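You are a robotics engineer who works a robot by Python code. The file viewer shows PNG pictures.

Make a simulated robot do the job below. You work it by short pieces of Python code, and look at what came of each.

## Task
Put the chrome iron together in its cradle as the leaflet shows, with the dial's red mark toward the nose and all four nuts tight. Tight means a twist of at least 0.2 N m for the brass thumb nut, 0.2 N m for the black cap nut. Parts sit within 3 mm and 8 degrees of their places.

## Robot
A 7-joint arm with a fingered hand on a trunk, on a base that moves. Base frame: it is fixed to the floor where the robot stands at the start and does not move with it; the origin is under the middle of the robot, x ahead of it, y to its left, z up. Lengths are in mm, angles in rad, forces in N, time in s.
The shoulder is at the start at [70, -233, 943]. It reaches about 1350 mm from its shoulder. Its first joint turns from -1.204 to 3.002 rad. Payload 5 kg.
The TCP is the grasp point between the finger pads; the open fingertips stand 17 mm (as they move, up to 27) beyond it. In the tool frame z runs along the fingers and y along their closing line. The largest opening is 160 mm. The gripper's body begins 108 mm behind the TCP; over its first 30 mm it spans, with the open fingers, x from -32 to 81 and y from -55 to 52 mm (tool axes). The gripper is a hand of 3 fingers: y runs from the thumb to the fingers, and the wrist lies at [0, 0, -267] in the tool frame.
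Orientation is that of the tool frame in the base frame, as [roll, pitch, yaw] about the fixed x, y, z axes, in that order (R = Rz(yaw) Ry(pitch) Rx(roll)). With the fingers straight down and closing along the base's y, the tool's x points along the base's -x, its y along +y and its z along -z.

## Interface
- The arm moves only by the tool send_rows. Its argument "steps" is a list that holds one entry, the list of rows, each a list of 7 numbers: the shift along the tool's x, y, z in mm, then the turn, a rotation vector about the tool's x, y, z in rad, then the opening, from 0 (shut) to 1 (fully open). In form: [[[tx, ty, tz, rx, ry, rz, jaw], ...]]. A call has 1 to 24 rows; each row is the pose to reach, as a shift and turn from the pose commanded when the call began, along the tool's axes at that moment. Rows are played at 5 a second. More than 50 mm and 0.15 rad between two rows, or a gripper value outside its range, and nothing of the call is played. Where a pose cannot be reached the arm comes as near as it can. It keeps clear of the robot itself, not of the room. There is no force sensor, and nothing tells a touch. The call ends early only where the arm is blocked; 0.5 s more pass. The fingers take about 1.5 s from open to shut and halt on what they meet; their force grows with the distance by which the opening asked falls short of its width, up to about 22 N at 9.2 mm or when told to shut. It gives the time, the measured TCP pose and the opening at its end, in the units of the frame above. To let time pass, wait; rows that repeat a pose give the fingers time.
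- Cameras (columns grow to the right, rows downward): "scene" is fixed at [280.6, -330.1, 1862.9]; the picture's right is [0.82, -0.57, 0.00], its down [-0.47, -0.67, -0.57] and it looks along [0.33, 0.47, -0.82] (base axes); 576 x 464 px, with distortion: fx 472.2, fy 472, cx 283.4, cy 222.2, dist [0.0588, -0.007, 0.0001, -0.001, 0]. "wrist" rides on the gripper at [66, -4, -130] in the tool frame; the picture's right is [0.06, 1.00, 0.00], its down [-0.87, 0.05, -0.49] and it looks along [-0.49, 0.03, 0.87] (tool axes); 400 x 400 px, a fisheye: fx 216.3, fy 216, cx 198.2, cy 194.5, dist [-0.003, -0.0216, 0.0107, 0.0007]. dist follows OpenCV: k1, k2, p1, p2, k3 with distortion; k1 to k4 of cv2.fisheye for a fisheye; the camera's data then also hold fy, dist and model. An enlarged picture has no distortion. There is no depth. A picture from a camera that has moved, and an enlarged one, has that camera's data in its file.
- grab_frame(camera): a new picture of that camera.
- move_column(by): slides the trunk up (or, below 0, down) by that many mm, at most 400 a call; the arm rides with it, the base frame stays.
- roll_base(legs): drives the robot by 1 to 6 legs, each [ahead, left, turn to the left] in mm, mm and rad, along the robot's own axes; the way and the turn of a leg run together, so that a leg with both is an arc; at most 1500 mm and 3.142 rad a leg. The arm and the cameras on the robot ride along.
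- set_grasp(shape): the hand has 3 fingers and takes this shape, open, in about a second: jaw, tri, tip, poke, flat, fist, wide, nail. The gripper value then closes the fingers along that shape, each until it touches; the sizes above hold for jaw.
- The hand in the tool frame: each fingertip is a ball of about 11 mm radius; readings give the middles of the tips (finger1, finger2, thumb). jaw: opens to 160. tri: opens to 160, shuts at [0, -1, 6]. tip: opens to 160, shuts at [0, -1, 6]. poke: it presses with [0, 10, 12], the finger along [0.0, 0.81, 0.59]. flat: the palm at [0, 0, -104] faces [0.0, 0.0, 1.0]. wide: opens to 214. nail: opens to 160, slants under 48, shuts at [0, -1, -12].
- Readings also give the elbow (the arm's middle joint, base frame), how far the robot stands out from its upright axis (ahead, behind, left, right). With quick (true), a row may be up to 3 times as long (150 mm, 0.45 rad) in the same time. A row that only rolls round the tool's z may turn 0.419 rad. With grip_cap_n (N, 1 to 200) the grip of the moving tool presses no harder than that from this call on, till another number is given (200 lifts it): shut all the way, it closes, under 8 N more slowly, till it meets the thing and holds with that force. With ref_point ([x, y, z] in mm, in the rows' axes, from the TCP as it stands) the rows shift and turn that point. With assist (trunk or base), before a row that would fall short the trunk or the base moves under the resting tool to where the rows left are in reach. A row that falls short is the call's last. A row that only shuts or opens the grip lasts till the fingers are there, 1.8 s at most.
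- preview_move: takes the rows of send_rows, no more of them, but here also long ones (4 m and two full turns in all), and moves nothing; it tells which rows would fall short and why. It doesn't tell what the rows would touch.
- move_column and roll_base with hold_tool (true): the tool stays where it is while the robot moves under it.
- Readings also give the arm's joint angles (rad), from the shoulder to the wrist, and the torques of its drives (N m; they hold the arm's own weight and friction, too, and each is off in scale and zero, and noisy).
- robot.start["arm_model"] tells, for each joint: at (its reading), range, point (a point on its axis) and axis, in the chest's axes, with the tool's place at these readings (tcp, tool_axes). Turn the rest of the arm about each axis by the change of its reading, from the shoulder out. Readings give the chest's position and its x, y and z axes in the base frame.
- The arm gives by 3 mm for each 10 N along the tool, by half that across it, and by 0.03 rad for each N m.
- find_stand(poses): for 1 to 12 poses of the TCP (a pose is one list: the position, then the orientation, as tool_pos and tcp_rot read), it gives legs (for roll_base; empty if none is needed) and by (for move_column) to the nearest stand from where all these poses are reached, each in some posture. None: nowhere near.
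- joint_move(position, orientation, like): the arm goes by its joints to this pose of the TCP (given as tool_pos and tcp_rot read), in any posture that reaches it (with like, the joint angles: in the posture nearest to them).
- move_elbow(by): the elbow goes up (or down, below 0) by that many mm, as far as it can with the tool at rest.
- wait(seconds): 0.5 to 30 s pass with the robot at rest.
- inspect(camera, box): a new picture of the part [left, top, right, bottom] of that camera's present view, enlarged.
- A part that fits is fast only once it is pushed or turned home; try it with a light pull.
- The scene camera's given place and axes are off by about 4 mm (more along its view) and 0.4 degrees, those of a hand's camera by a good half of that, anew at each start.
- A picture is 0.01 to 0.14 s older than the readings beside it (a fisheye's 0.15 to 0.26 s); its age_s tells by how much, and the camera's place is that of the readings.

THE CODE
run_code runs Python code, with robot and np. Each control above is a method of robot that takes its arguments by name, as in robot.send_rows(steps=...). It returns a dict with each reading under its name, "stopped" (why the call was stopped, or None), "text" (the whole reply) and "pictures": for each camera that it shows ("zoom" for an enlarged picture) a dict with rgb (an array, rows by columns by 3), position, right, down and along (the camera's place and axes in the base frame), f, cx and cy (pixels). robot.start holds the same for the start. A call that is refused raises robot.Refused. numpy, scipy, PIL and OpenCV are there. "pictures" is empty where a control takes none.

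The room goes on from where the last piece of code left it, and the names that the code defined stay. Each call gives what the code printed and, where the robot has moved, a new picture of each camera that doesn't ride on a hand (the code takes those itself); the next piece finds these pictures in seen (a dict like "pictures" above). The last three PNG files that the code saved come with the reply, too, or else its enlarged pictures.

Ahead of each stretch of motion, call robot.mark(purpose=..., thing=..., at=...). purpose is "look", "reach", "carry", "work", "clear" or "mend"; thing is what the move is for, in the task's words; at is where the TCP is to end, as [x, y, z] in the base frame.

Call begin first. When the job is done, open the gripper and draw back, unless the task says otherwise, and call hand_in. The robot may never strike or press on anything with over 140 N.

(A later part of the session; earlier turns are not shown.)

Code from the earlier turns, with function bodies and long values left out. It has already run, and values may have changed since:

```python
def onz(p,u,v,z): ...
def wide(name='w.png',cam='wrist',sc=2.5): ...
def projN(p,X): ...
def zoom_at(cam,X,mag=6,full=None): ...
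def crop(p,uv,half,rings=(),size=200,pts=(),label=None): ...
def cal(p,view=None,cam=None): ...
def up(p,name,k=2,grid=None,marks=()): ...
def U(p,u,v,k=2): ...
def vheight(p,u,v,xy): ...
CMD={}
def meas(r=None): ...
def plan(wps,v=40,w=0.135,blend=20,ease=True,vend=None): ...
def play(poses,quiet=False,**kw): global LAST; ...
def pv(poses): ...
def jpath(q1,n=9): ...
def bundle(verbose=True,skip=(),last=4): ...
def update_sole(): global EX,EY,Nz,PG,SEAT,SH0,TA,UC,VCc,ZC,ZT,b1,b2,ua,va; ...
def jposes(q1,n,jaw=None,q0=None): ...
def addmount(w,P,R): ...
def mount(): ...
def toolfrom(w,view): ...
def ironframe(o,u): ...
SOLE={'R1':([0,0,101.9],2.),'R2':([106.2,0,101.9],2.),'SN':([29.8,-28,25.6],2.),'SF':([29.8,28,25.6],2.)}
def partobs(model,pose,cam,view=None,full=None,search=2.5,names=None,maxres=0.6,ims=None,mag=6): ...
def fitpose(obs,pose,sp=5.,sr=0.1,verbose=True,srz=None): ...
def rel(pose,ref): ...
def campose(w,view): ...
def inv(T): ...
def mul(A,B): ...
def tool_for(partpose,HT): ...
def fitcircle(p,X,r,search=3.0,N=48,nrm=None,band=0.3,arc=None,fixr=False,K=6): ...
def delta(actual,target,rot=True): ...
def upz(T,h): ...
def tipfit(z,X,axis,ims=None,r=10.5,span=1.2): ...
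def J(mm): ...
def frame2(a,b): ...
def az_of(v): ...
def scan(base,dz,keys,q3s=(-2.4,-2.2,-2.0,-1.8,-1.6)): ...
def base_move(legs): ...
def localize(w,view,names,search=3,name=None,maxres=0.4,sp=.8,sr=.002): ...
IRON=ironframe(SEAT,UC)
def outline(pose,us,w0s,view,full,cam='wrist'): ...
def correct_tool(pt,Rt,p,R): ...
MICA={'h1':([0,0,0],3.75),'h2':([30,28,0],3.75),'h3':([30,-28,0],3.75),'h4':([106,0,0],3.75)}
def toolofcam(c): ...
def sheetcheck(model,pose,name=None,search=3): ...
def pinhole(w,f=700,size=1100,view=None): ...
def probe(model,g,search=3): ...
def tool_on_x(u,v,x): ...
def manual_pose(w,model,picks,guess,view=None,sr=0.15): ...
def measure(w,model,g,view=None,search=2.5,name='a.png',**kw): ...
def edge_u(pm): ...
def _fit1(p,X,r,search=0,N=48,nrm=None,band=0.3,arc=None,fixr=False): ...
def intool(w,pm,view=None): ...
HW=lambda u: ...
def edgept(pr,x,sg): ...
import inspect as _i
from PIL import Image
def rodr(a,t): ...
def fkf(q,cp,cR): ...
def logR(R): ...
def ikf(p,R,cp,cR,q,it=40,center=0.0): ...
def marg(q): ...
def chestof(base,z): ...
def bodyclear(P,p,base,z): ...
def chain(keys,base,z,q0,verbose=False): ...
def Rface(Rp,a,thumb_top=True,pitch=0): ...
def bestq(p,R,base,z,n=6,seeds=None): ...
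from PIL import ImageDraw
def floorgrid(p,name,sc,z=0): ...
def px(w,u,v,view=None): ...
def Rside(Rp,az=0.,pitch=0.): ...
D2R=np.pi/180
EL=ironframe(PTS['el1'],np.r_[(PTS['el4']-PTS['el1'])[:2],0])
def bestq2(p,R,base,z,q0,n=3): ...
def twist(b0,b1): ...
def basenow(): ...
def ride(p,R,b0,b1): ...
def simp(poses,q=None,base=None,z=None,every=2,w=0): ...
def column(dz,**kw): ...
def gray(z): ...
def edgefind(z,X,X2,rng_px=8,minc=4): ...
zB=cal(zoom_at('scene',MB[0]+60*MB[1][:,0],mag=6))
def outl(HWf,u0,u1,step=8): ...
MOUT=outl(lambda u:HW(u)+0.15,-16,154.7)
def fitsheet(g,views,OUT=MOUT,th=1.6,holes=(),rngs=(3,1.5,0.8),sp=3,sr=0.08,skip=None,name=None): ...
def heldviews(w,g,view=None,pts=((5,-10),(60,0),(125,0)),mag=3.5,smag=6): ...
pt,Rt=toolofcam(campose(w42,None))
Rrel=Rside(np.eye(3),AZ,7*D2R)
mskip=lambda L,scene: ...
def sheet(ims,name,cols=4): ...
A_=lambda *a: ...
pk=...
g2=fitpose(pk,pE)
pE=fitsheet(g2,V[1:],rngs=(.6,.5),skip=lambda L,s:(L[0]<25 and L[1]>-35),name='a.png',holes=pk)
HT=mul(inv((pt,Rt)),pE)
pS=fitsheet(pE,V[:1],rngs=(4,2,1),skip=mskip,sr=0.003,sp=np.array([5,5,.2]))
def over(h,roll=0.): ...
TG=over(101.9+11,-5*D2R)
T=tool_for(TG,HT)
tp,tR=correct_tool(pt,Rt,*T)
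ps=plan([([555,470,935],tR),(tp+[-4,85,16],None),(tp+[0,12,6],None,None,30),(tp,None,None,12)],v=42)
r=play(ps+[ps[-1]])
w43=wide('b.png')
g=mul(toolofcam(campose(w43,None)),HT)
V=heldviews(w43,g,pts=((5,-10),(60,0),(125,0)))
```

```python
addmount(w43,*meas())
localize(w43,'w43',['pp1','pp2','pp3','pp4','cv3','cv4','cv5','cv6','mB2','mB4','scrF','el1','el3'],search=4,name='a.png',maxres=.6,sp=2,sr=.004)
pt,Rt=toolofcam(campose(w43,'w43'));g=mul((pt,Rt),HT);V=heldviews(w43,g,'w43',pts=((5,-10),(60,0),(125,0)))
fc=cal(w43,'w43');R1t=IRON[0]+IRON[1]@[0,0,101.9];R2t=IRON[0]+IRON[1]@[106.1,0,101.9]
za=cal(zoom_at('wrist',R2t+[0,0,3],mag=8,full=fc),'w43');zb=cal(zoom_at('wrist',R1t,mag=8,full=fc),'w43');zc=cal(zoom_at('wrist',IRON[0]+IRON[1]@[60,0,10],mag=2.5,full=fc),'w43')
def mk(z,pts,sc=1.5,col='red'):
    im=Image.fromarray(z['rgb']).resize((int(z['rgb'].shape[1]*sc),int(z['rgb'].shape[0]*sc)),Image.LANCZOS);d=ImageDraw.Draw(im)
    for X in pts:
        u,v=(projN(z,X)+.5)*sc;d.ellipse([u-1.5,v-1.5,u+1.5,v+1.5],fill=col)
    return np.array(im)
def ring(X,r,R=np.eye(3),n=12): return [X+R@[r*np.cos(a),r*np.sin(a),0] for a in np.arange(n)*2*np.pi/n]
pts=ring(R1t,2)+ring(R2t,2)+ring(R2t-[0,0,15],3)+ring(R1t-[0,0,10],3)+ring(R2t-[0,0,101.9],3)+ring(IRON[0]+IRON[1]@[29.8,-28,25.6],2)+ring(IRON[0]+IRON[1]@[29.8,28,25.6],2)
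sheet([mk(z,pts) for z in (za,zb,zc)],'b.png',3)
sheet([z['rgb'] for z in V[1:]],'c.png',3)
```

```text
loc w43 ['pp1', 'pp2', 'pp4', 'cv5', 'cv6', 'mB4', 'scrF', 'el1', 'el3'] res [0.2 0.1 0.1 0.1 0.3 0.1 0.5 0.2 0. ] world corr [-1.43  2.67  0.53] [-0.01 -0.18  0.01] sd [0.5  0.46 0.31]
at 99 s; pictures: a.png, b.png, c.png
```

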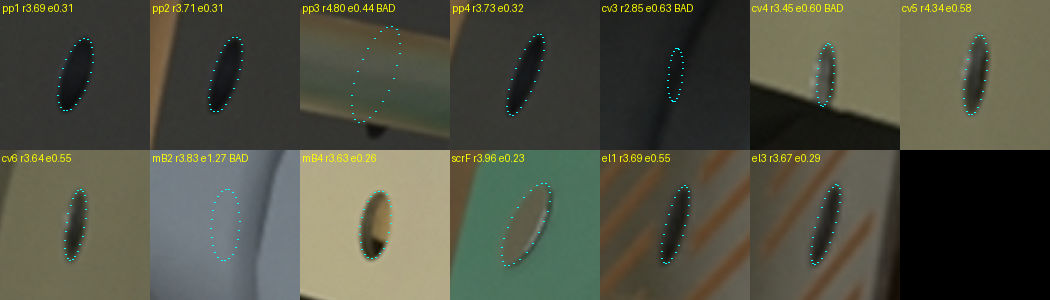

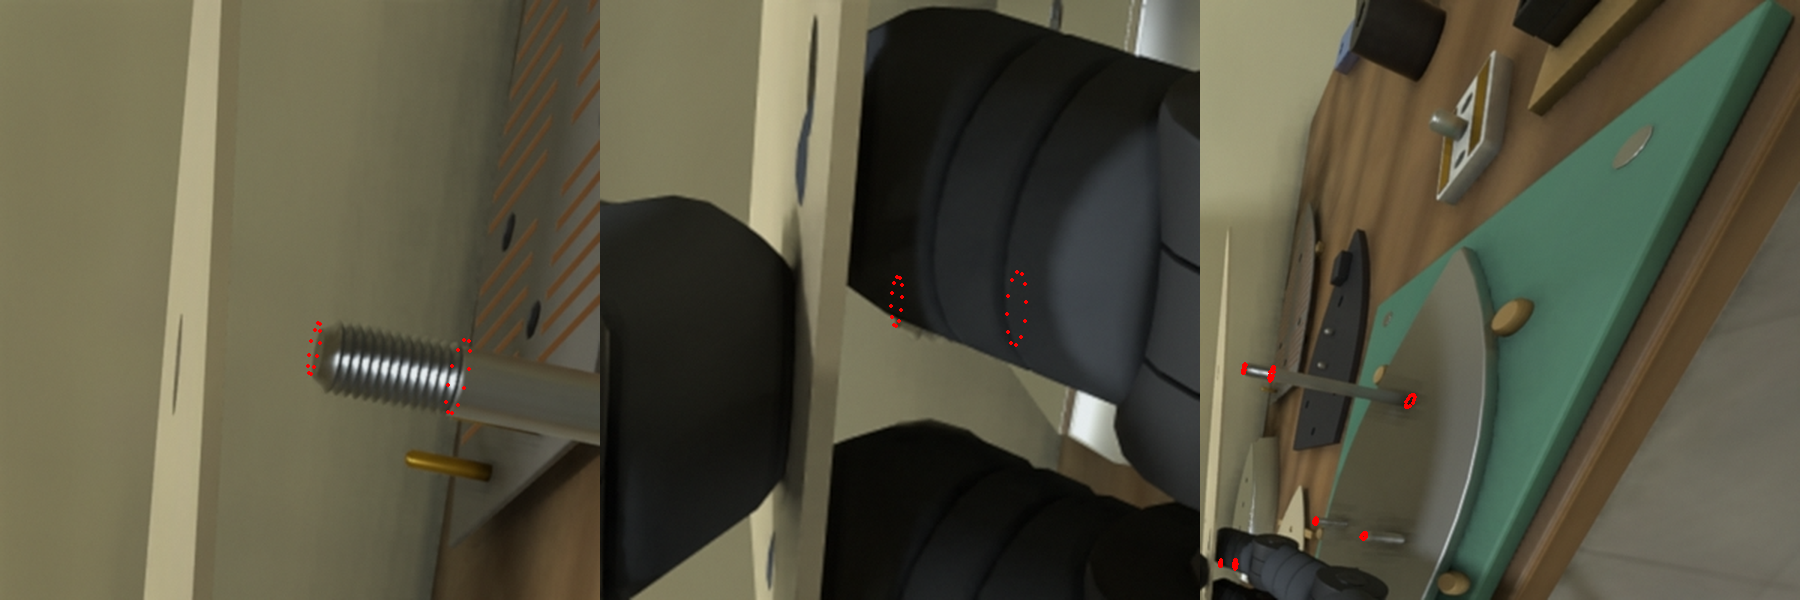

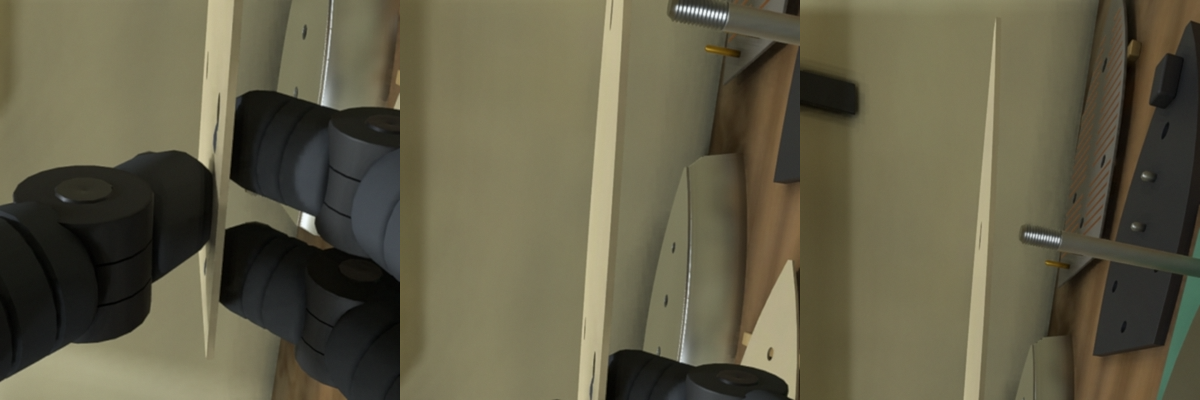

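```python
pk=[('hc',A_(-16,-45.1,0),V[1],A_(205,357)),('h2',A_(30,28,0),V[1],A_(207,66)),('h3',A_(30,-28,0),V[1],A_(218,107)),('h1',A_(0,0,0),V[1],A_(206,265)),('h2',A_(30,28,0),V[2],A_(185,329)),('nose',A_(154.7,-3,0),V[3],A_(196,18)),('h4',A_(106,0,0),za,A_(118,242.5))]
g2=fitpose(pk,g)
pE=fitsheet(g2,V[1:],rngs=(.6,.5),skip=lambda L,s:(L[0]<25 and L[1]>-35),name='a.png',holes=pk)
def rep(p,name=''):
    print(name,'h1',rel(p,IRON)[0],'h4',IRON[1].T@(p[0]+p[1]@[106,0,0]-IRON[0])-[106.1,0,0],'rot',rel(p,IRON)[1])
rep(pE,'wrist')
ob=partobs(MICA,pE,'scene',search=3,names=['h1','h2','h4'])
pS=fitsheet(pE,V[:1],rngs=(3,2,1),skip=mskip,sr=np.array([.001,.001,.05]),sp=np.array([5,5,.02]),holes=ob);rep(pS,'scene')
# the sole as the scene camera sees it
so=partobs(SOLE,IRON,'scene',search=1.5,names=['SN'],maxres=1)
for n,L,z,uv in so: print(n,IRON[1].T@(onz(z,*uv,IRON[0][2]+25.6)-IRON[0]))
f=fitcircle(zB,R1t,2.,search=1.5,band=0.22);print('R1 top',IRON[1].T@(onz(zB,*f['uv'],R1t[2])-IRON[0]),f['r'],f['res'])
sheet([crop(zB,f['uv'],18,[f['ring']],size=300)],'b.png')
```

```text
fit n 7 res [30.6 23.1  1.5 72.3 19.2  7.4  2.7] sd [0.18 0.07 0.06] [0.07 0.13 0.15]
edges 45 inl 45 holes [   1.     0.6   -1.1   -0.5   -0.2   -0.1  -12.6 -236.6   -4.    -0.5   -0.6    8.4   -0.7   -0.1] sd [0.09 0.02 0.03] [0.04 0.05 0.08]
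wrist h1 [ -4.85  -4.93 112.93] h4 [ -5.    -5.37 116.03] rot [-5.47 -1.66 -0.32]
edges 38 inl 37 holes [-0.8 -0.   0.3  0.5  1.   3.5] sd [0.05 0.08 0.02] [0.08 0.06 0.07]
scene h1 [ -3.26  -4.48 112.88] h4 [ -3.44  -7.15 116.08] rot [-5.5  -1.66 -1.53]
SN [ 29.61 -27.93  25.6 ]
R1 top [ -0.01  -0.56 101.9 ] 1.889038619986045 0.1968372341648622
at 99 s; pictures: a.png, b.png
```

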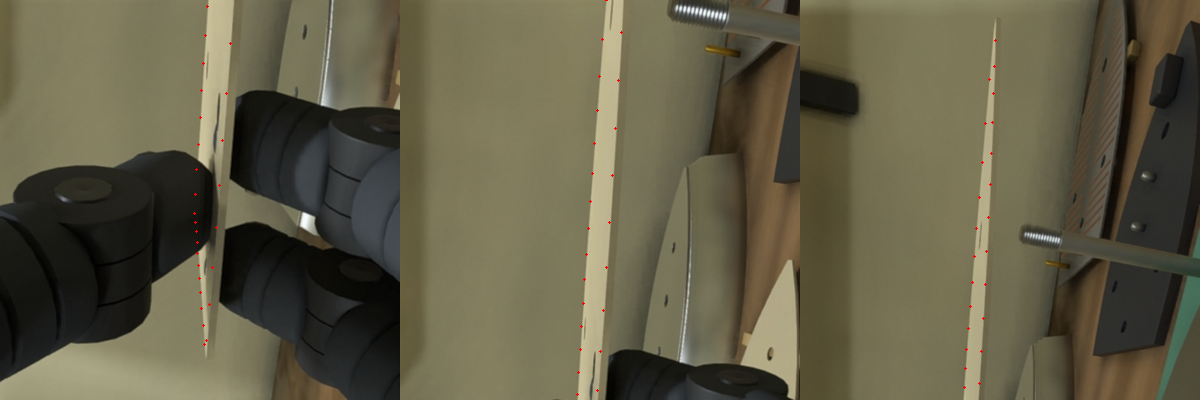

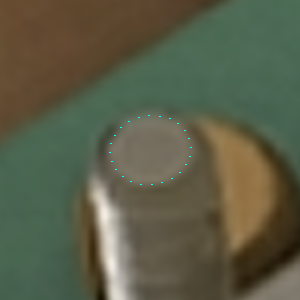

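```python
print({k:v for k,v in w43.items() if k!='rgb'}.keys(),w43.get('age_s'))
ROD=(IRON[0]+IRON[1]@[-0.1,-0.3,0],IRON[1]@rodr([0,0,1],0.001))
def over(h,roll=0.,pitch=0.):
    return (ROD[0]+[0,0,h],ROD[1]@rodr([0,1,0],pitch)@rodr([1,0,0],roll))
HT=mul(inv((pt,Rt)),pE);HC=mul(inv(campose(w43,'w43')),pE)
tp,tR=delta(pS,over(106.8,-5*D2R))
r=play(plan([(tp,tR,0,5)])+[(tp,tR,0)]*2)
def heldcheck(view,HT,OUT=MOUT,th=1.6,model=MICA,lm=('pp1','pp2','pp4','cv5','cv6','mB4','scrF','el1','el3'),skip=mskip,wskip=lambda L,s:(L[0]<25 and L[1]>-35),holes=('h1','h2','h4')):
    w=wide('b.png');addmount(w,*meas())
    localize(w,view,list(lm),search=4,maxres=.6,sp=2,sr=.004)
    T=toolofcam(campose(w,view));g=mul(T,HT);V=heldviews(w,g,view)
    pE=fitsheet(g,V[1:],OUT,th,rngs=(1.,.6,.5),skip=wskip,sp=np.array([.3,.3,3]),sr=np.array([.05,.05,.003]));rep(pE,'wrist')
    ob=partobs(model,pE,'scene',search=3,names=list(holes))
    pS=fitsheet(pE,V[:1],OUT,th,rngs=(3,2,1),skip=skip,sr=np.array([.001,.001,.05]),sp=np.array([5,5,.02]),holes=ob);rep(pS,'scene')
    fc=cal(w,view);za=cal(zoom_at('wrist',R2t+[0,0,2],mag=10,full=fc),view)
    zs=[cal(zoom_at('scene',X,mag=16)) for X in (R1t,R2t)]
    sheet([mk(za,ring(R2t,2)+ring(pS[0]+pS[1]@[106,0,0],3.75,pS[1]))]+[mk(z,ring(X,3,n=16),sc=1.2) for z,X in zip(zs,(R1t,R2t))],'a.png',3)
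    return w,T,pE,pS
w44,T44,pE,pS=heldcheck('w44',HT)
```

```text
dict_keys(['position', 'right', 'down', 'along', 'f', 'cx', 'cy', 'fy', 'dist', 'model', 'age_s']) 0.199
t 100.0 pos [498.4, 191.3, 928.0] rot [-1.709, -0.031, -1.634] open 0.2 stopped None
  q [ 1.69  0.76 -1.79  1.78  0.03  0.25 -1.59] elbow [-239.0, 409.0, 1047.0] base [217.0, 1040.7, -1.324] chest z 1004.8 shelf: 533.0 454.0 253.0
  err [-6.45  0.76  1.44] [-0.19  0.06 -1.13]
loc w44 ['pp1', 'pp2', 'pp4', 'cv5', 'cv6', 'mB4', 'scrF', 'el1', 'el3'] res [0.2 0.3 0.1 0.2 0.4 0.3 0.7 0.1 0.1] world corr [-0.44 -1.16 -0.49] [ 0.01 -0.   -0.08] sd [0.49 0.44 0.31]
edges 48 inl 48 holes [] sd [0.3  0.3  0.07] [0.06 0.06 0.17]
wrist h1 [  1.29   0.06 106.86] h4 [  1.17   1.64 107.32] rot [-4.78 -0.28  0.84]
edges 38 inl 36 holes [-1.5 -0.   0.4  0.2  2.6  3.7] sd [0.05 0.08 0.02] [0.07 0.06 0.07]
scene h1 [  0.88   0.32 106.82] h4 [  0.78  -0.3  107.35] rot [-4.8  -0.27 -0.35]
at 100 s; pictures: scene, b.png
```

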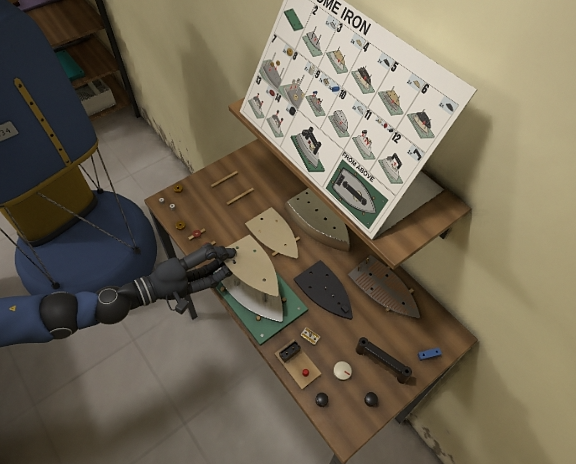

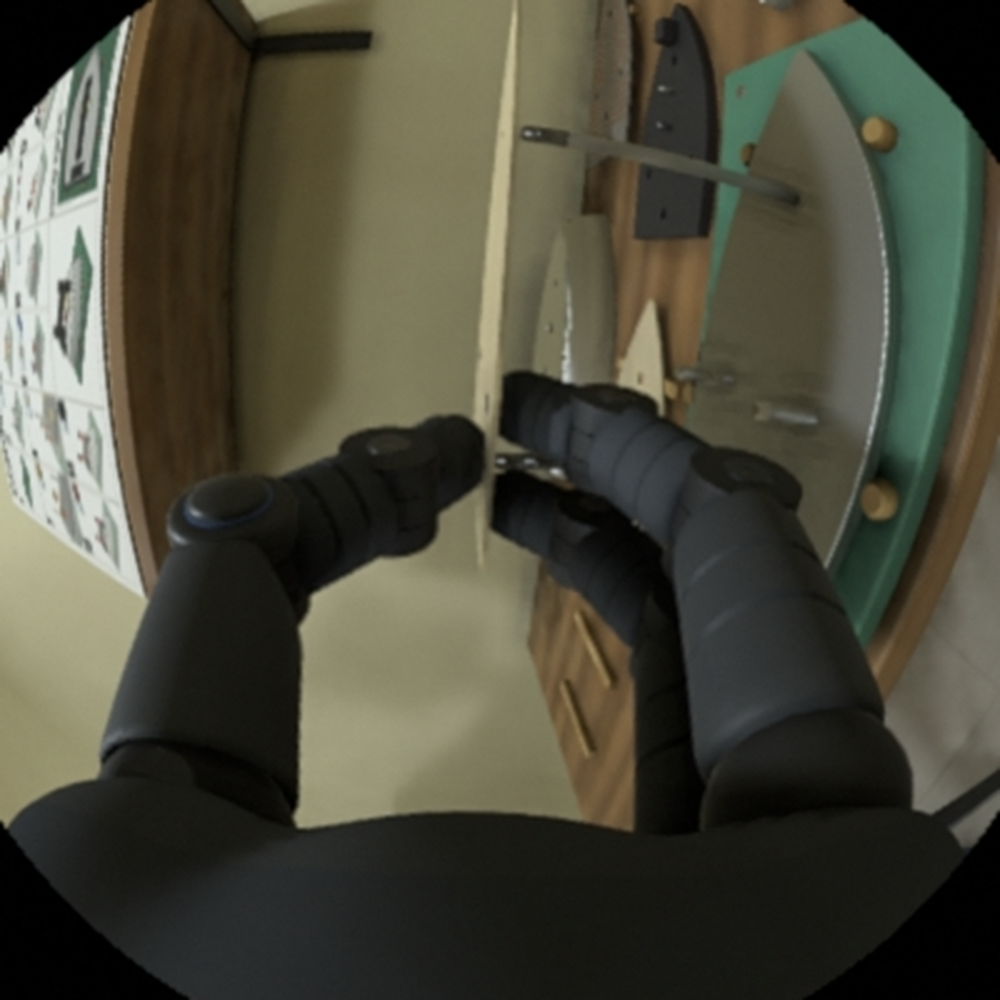

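```python
tp,tR=delta(pS,over(106.8,-5*D2R));tR=CMD['R']
r=play([(tp+[0,0,-1],tR,0),(tp+[0,0,-4],tR,0),(tp+[0,0,-8],tR,0),(tp+[0,0,-14],tR,0)]);print(r['fingertips'])
z=cal(zoom_at('scene',(R1t+R2t)/2,mag=6));up(z,'c.png');w=wide('d.png')
```

```text
t 101.2 pos [497.6, 192.3, 914.5] rot [-1.709, -0.031, -1.634] open 0.1 stopped None
  q [ 1.67  0.76 -1.8   1.78  0.04  0.24 -1.61] elbow [-239.3, 410.5, 1034.4] base [217.0, 1040.7, -1.324] chest z 1004.8 shelf: 539.0 461.0 264.0
  err [-6.66  1.02  1.91] [-0.19  0.06 -1.13]
[[14.8, 8.4, 6.0], [-15.2, 9.0, 6.3], [0.0, -10.5, 4.4]]
at 101 s; pictures: scene, c.png, d.png
```

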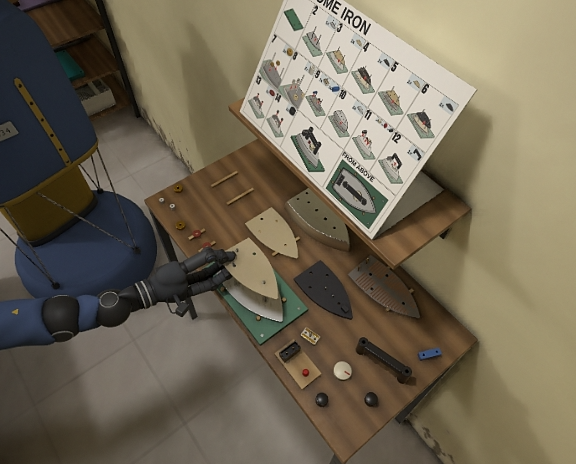

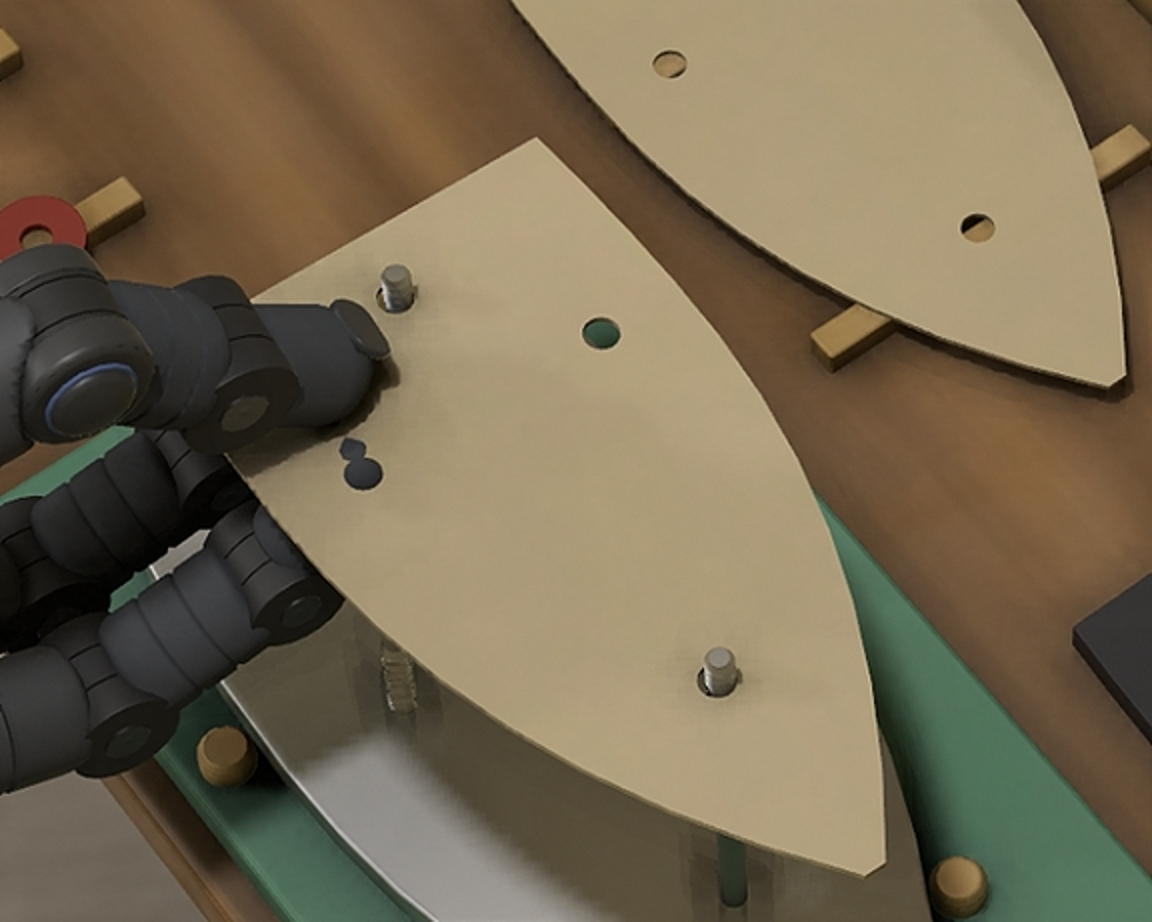

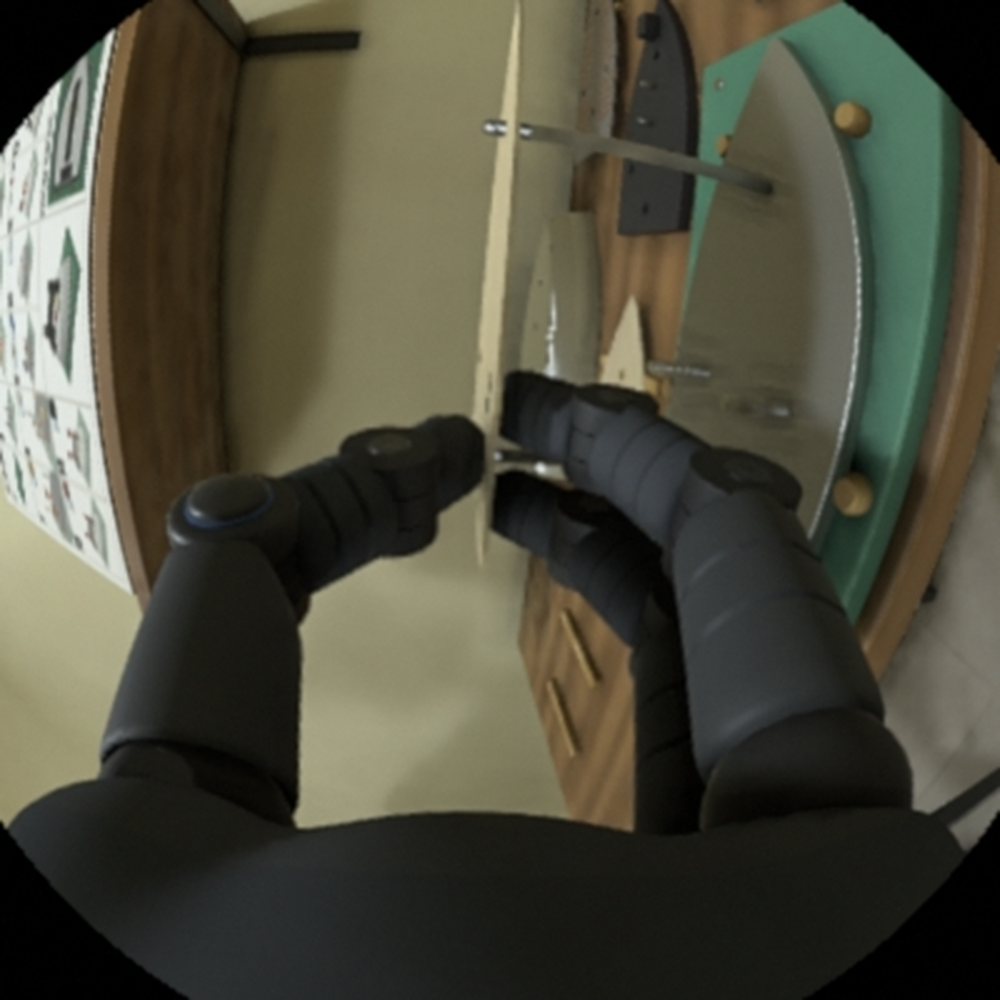

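```python
p0=CMD['p'].copy();tR=CMD['R'];vv=IRON[1][:,1]
p1=p0+[0,0,-39]-0.2*vv
r=play(plan([(p1,tR,0,11)]),quiet=True)
robot.mark(purpose='clear',thing='mica sheet',at=(p1-60*vv+[0,0,15]).round().tolist())
r=play([(p1,tR,J(12))],quiet=True);print(r['fingertips'])
r=play([(p1-15*vv,tR,J(14)),(p1-42*vv+[0,0,3],tR,J(16)),(p1-60*vv+[0,0,15],tR,J(18))],grip_cap_n=200)
z=cal(zoom_at('scene',IRON[0]+IRON[1]@[55,0,20],mag=5));up(z,'c.png');w45=wide('d.png')
```

```text
[[15.1, 16.1, 6.3], [-14.7, 15.8, 5.5], [0.4, -17.0, 4.9]]
t 104.9 pos [439.0, 187.5, 890.1] rot [-1.709, -0.031, -1.634] open 18.3 stopped None
  q [ 1.63  0.85 -1.81  1.81  0.04  0.3  -1.66] elbow [-282.9, 433.3, 1024.2] base [217.1, 1040.7, -1.324] chest z 1012.0 shelf: 601.0 525.0 322.0
  err [-5.14 -0.75  1.51] [-0.19  0.06 -1.13]
at 105 s; pictures: scene, c.png, d.png
```

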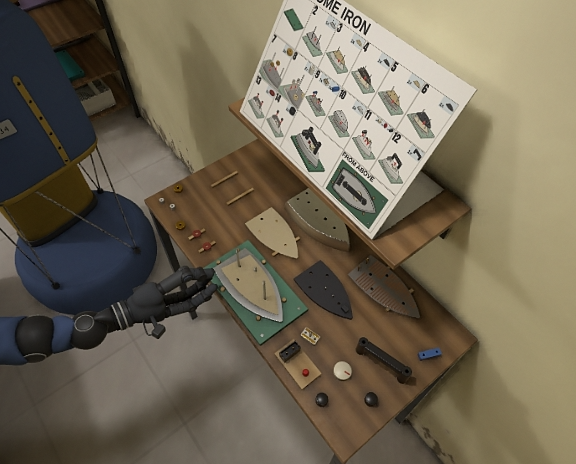

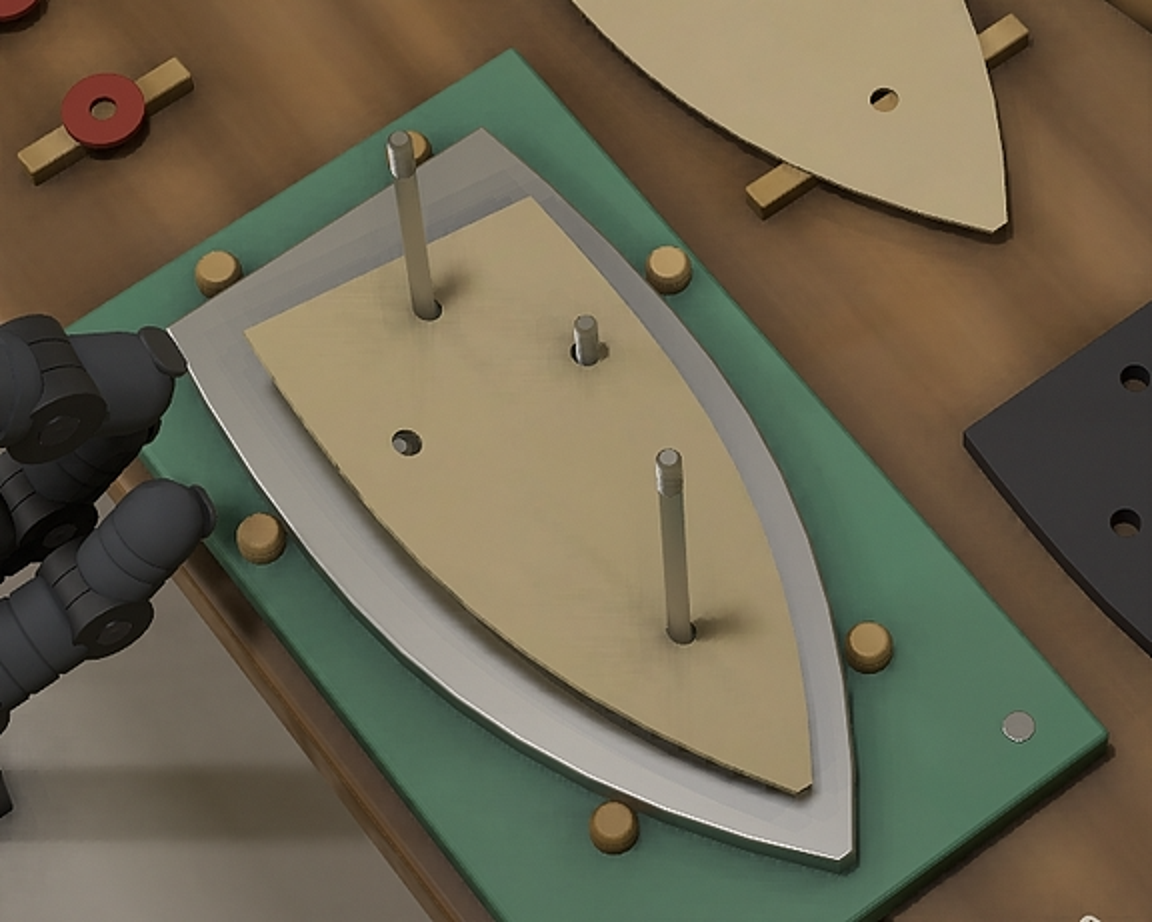

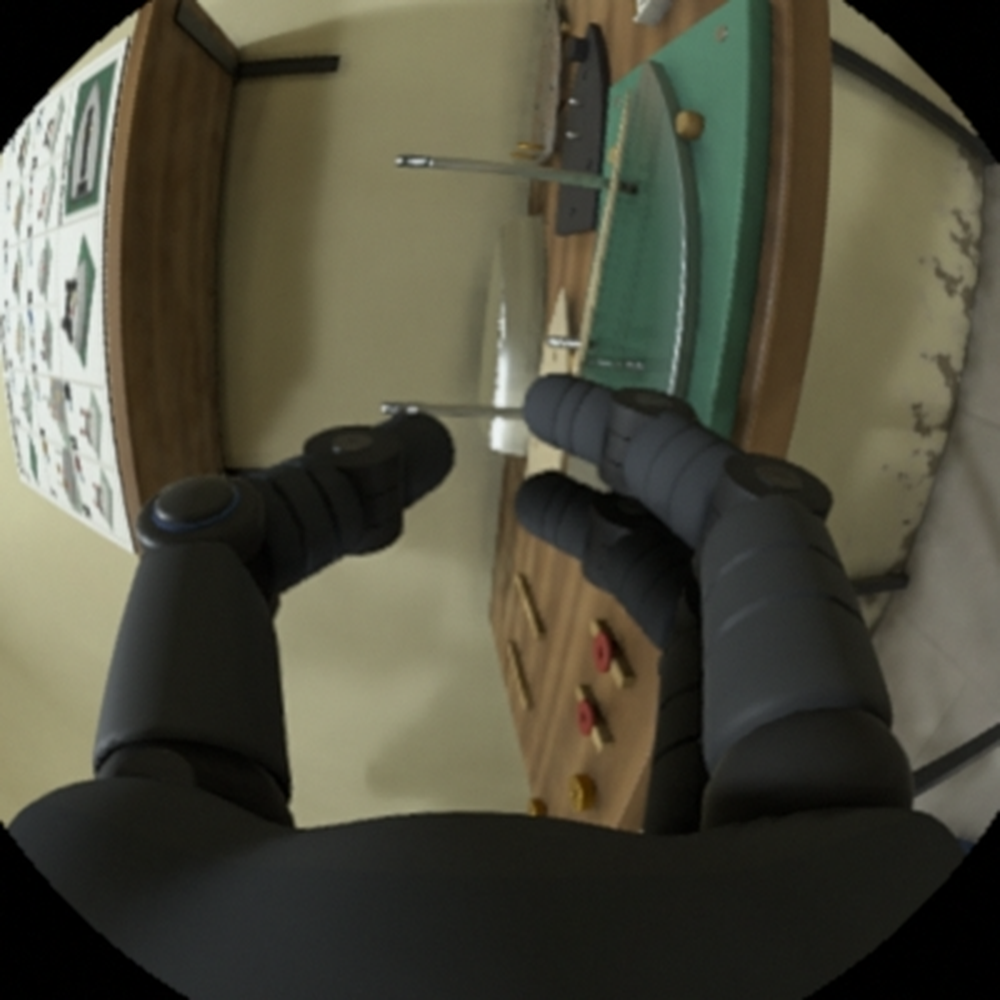

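```python
SN=IRON[0]+IRON[1]@[29.8,-28,25.6]
w45=wide('d.png');fc=cal(w45)
za=zoom_at('wrist',SN,mag=6,full=fc);zs=zoom_at('scene',SN,mag=16);zc=zoom_at('wrist',SN+[20,-50,-10],mag=3,full=fc)
sheet([za['rgb'],zs['rgb'],zc['rgb']],'e.png',3)
g=(IRON[0]+[0,0,17],IRON[1]@rodr([1,0,0],-17*D2R))
z=cal(zoom_at('scene',IRON[0]+IRON[1]@[55,0,20],mag=5.5))
pS=fitsheet(g,[z],rngs=(4,2,1),sp=np.array([1,1,5]),sr=np.array([.1,.1,.02]),name='f.png');rep(pS)
```

```text
edges 52 inl 49 holes [] sd [0.31 0.6  1.22] [0.27 0.17 0.1 ]
 h1 [ 0.32 -0.37 21.35] h4 [-0.21 -0.16 11.82] rot [-17.21   5.1    0.89]
at 105 s; pictures: d.png, e.png, f.png
```

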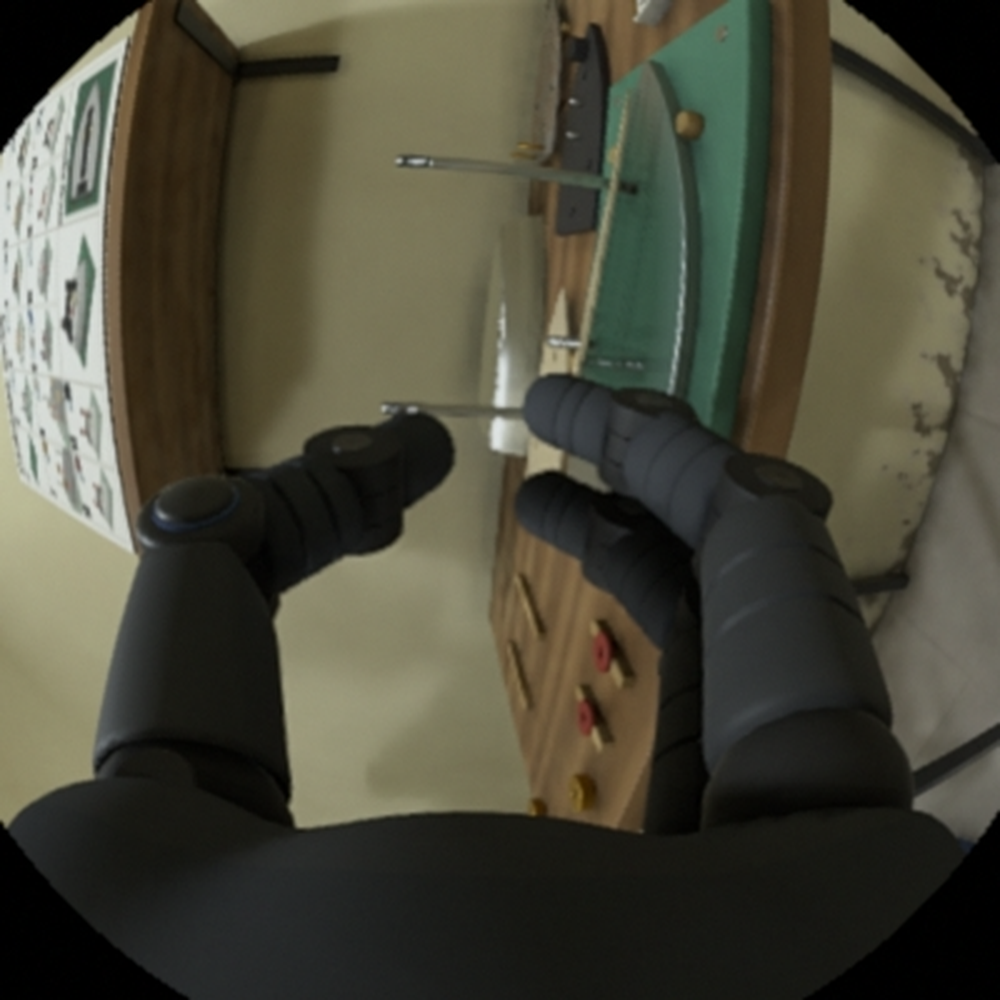

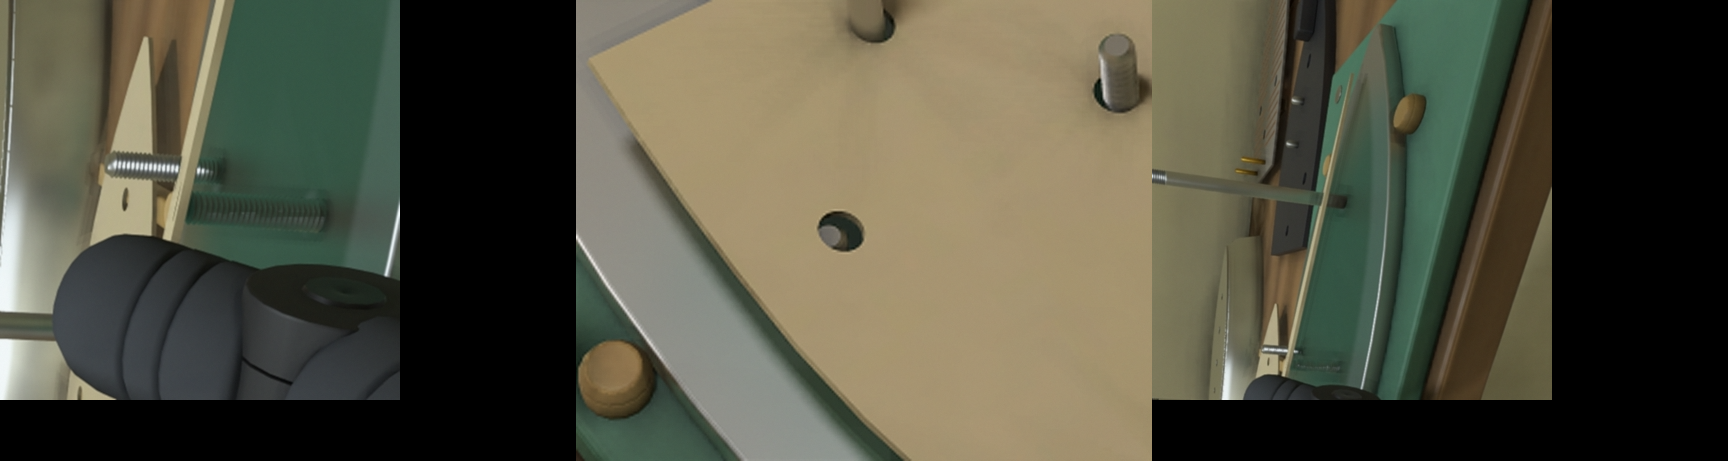

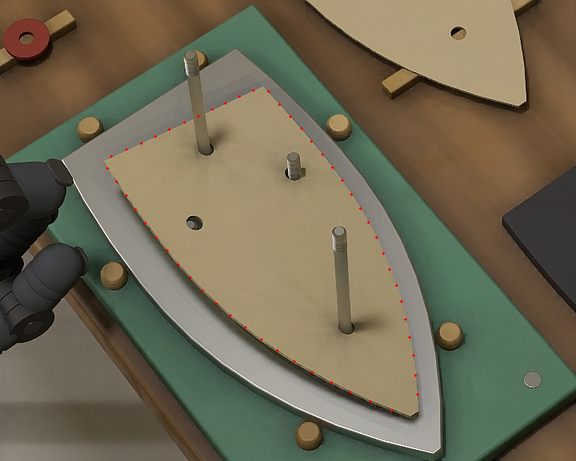

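```python
uu=IRON[1][:,0];pm_,Rm_=meas();off=CMD['p']-pm_
def ir(u,v,h): return IRON[0]+IRON[1]@[u,v,h]
robot.mark(purpose='mend',thing='mica sheet',at=ir(30,-44,53).round().tolist())
r=play(plan([(ir(26,-58,78)+off,None,J(18),25),(ir(30,-44,70)+off,None,None,15),(ir(30,-44,52)+off,None,None,7)]),quiet=True)
r=play(plan([(ir(30,-50,72)+off,None,None,15),(ir(30,-75,100)+off,None,None,25)]))
z=cal(zoom_at('scene',IRON[0]+IRON[1]@[55,0,20],mag=5.5));up(z,'c.png');w46=wide('d.png')
pS=fitsheet((IRON[0]+[0,0,1.6],IRON[1]),[z],rngs=(3,2,1),sp=np.array([1,1,5]),sr=np.array([.1,.1,.02]));rep(pS)
```

```text
t 107.8 pos [451.2, 171.9, 919.1] rot [-1.711, -0.031, -1.631] open 18.7 stopped None
  q [ 1.68  0.82 -1.8   1.77  0.03  0.32 -1.61] elbow [-267.3, 425.8, 1046.1] base [217.1, 1040.7, -1.324] chest z 1009.2 shelf: 581.0 503.0 293.0
  err [-7.41  2.05  1.16] [-0.18  0.18 -0.96]
edges 51 inl 46 holes [] sd [0.38 0.64 1.45] [0.33 0.3  0.11]
 h1 [-0.22  1.13 -0.29] h4 [-0.34  1.17 -2.53] rot [-0.06  1.21  0.02]
at 108 s; pictures: scene, c.png, d.png
```

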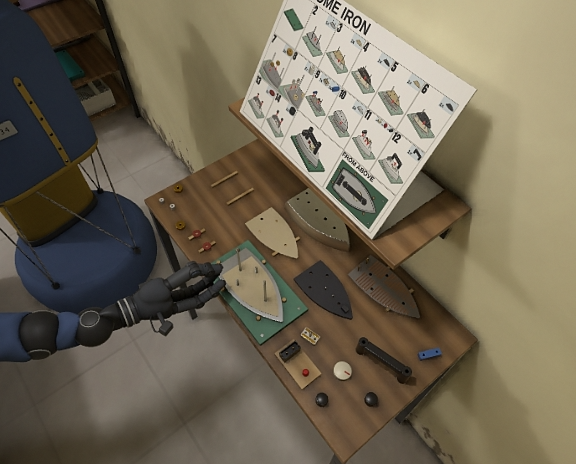

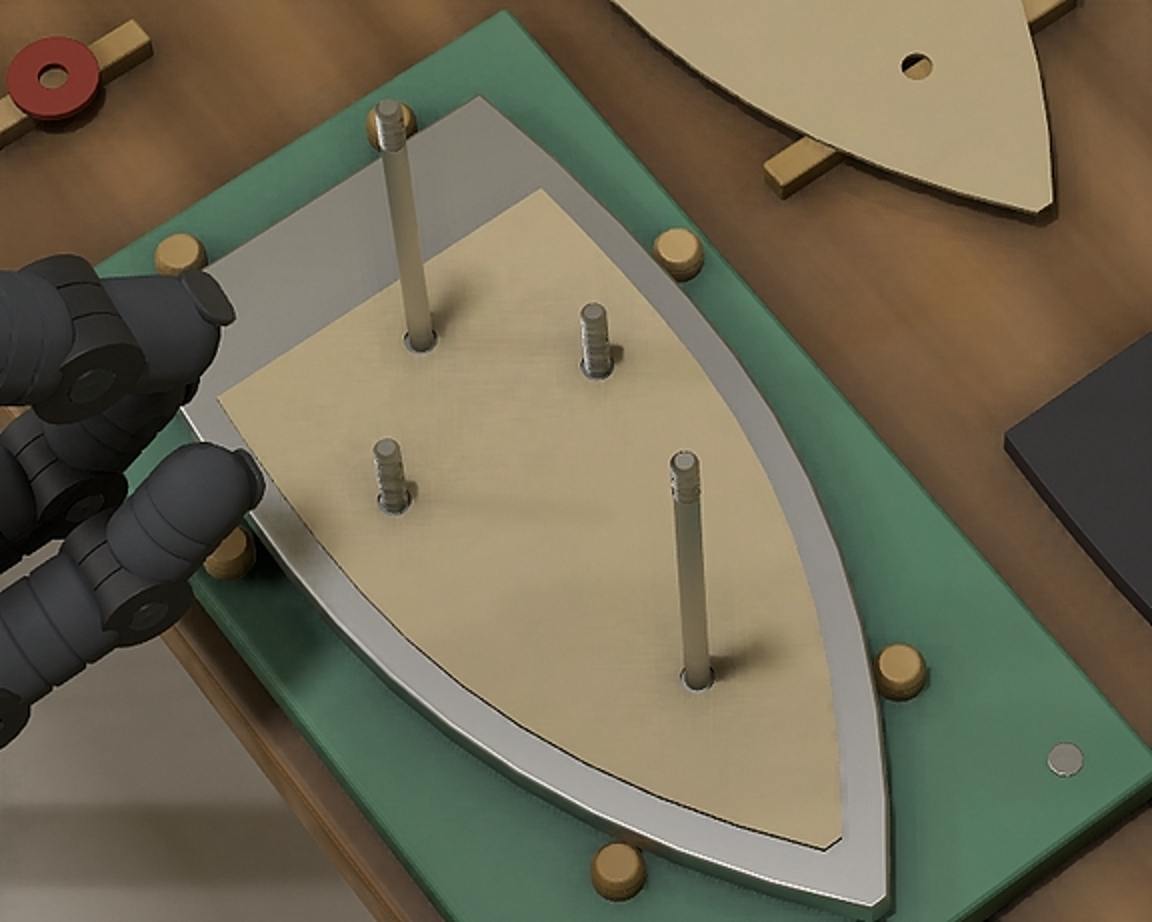

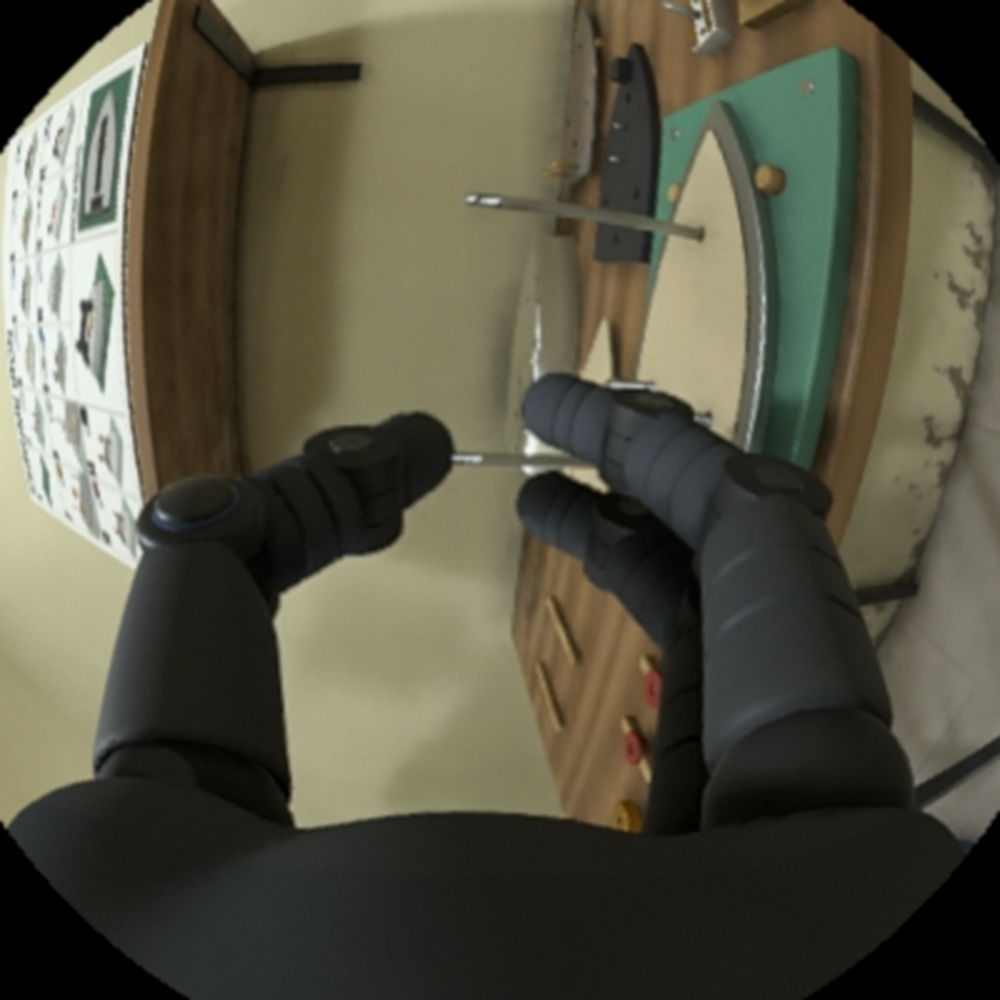

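```python
localize(w46,'w46',['pp1','pp2','pp3','pp4','scrF','scrN','el1','el3','el4'],search=4,maxres=.6,sp=2,sr=.004)
fc=cal(w46,'w46');e0=EL[0]+EL[1]@[-27,0,10]
zw=cal(zoom_at('wrist',e0,mag=14,full=fc),'w46');zs=cal(zoom_at('scene',e0,mag=12));zE=cal(zoom_at('scene',EL[0]+EL[1]@[60,10,0],mag=5.5))
up(zw,'a.png');up(zs,'b.png');up(zE,'c.png');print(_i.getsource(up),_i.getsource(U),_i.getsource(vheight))
```

```text
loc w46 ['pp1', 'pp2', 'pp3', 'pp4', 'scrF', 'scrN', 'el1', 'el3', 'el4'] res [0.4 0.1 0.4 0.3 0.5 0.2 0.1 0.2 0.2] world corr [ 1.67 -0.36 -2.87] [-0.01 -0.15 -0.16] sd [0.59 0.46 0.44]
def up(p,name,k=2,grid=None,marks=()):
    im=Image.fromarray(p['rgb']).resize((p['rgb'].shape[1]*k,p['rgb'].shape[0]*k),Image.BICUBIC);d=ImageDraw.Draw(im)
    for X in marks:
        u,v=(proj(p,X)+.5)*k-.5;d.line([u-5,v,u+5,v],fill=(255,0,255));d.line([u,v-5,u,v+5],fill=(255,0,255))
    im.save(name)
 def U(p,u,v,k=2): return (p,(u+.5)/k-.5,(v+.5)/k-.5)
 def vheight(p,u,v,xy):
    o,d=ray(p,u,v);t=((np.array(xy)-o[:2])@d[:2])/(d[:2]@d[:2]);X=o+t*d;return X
at 108 s; pictures: a.png, b.png, c.png
```

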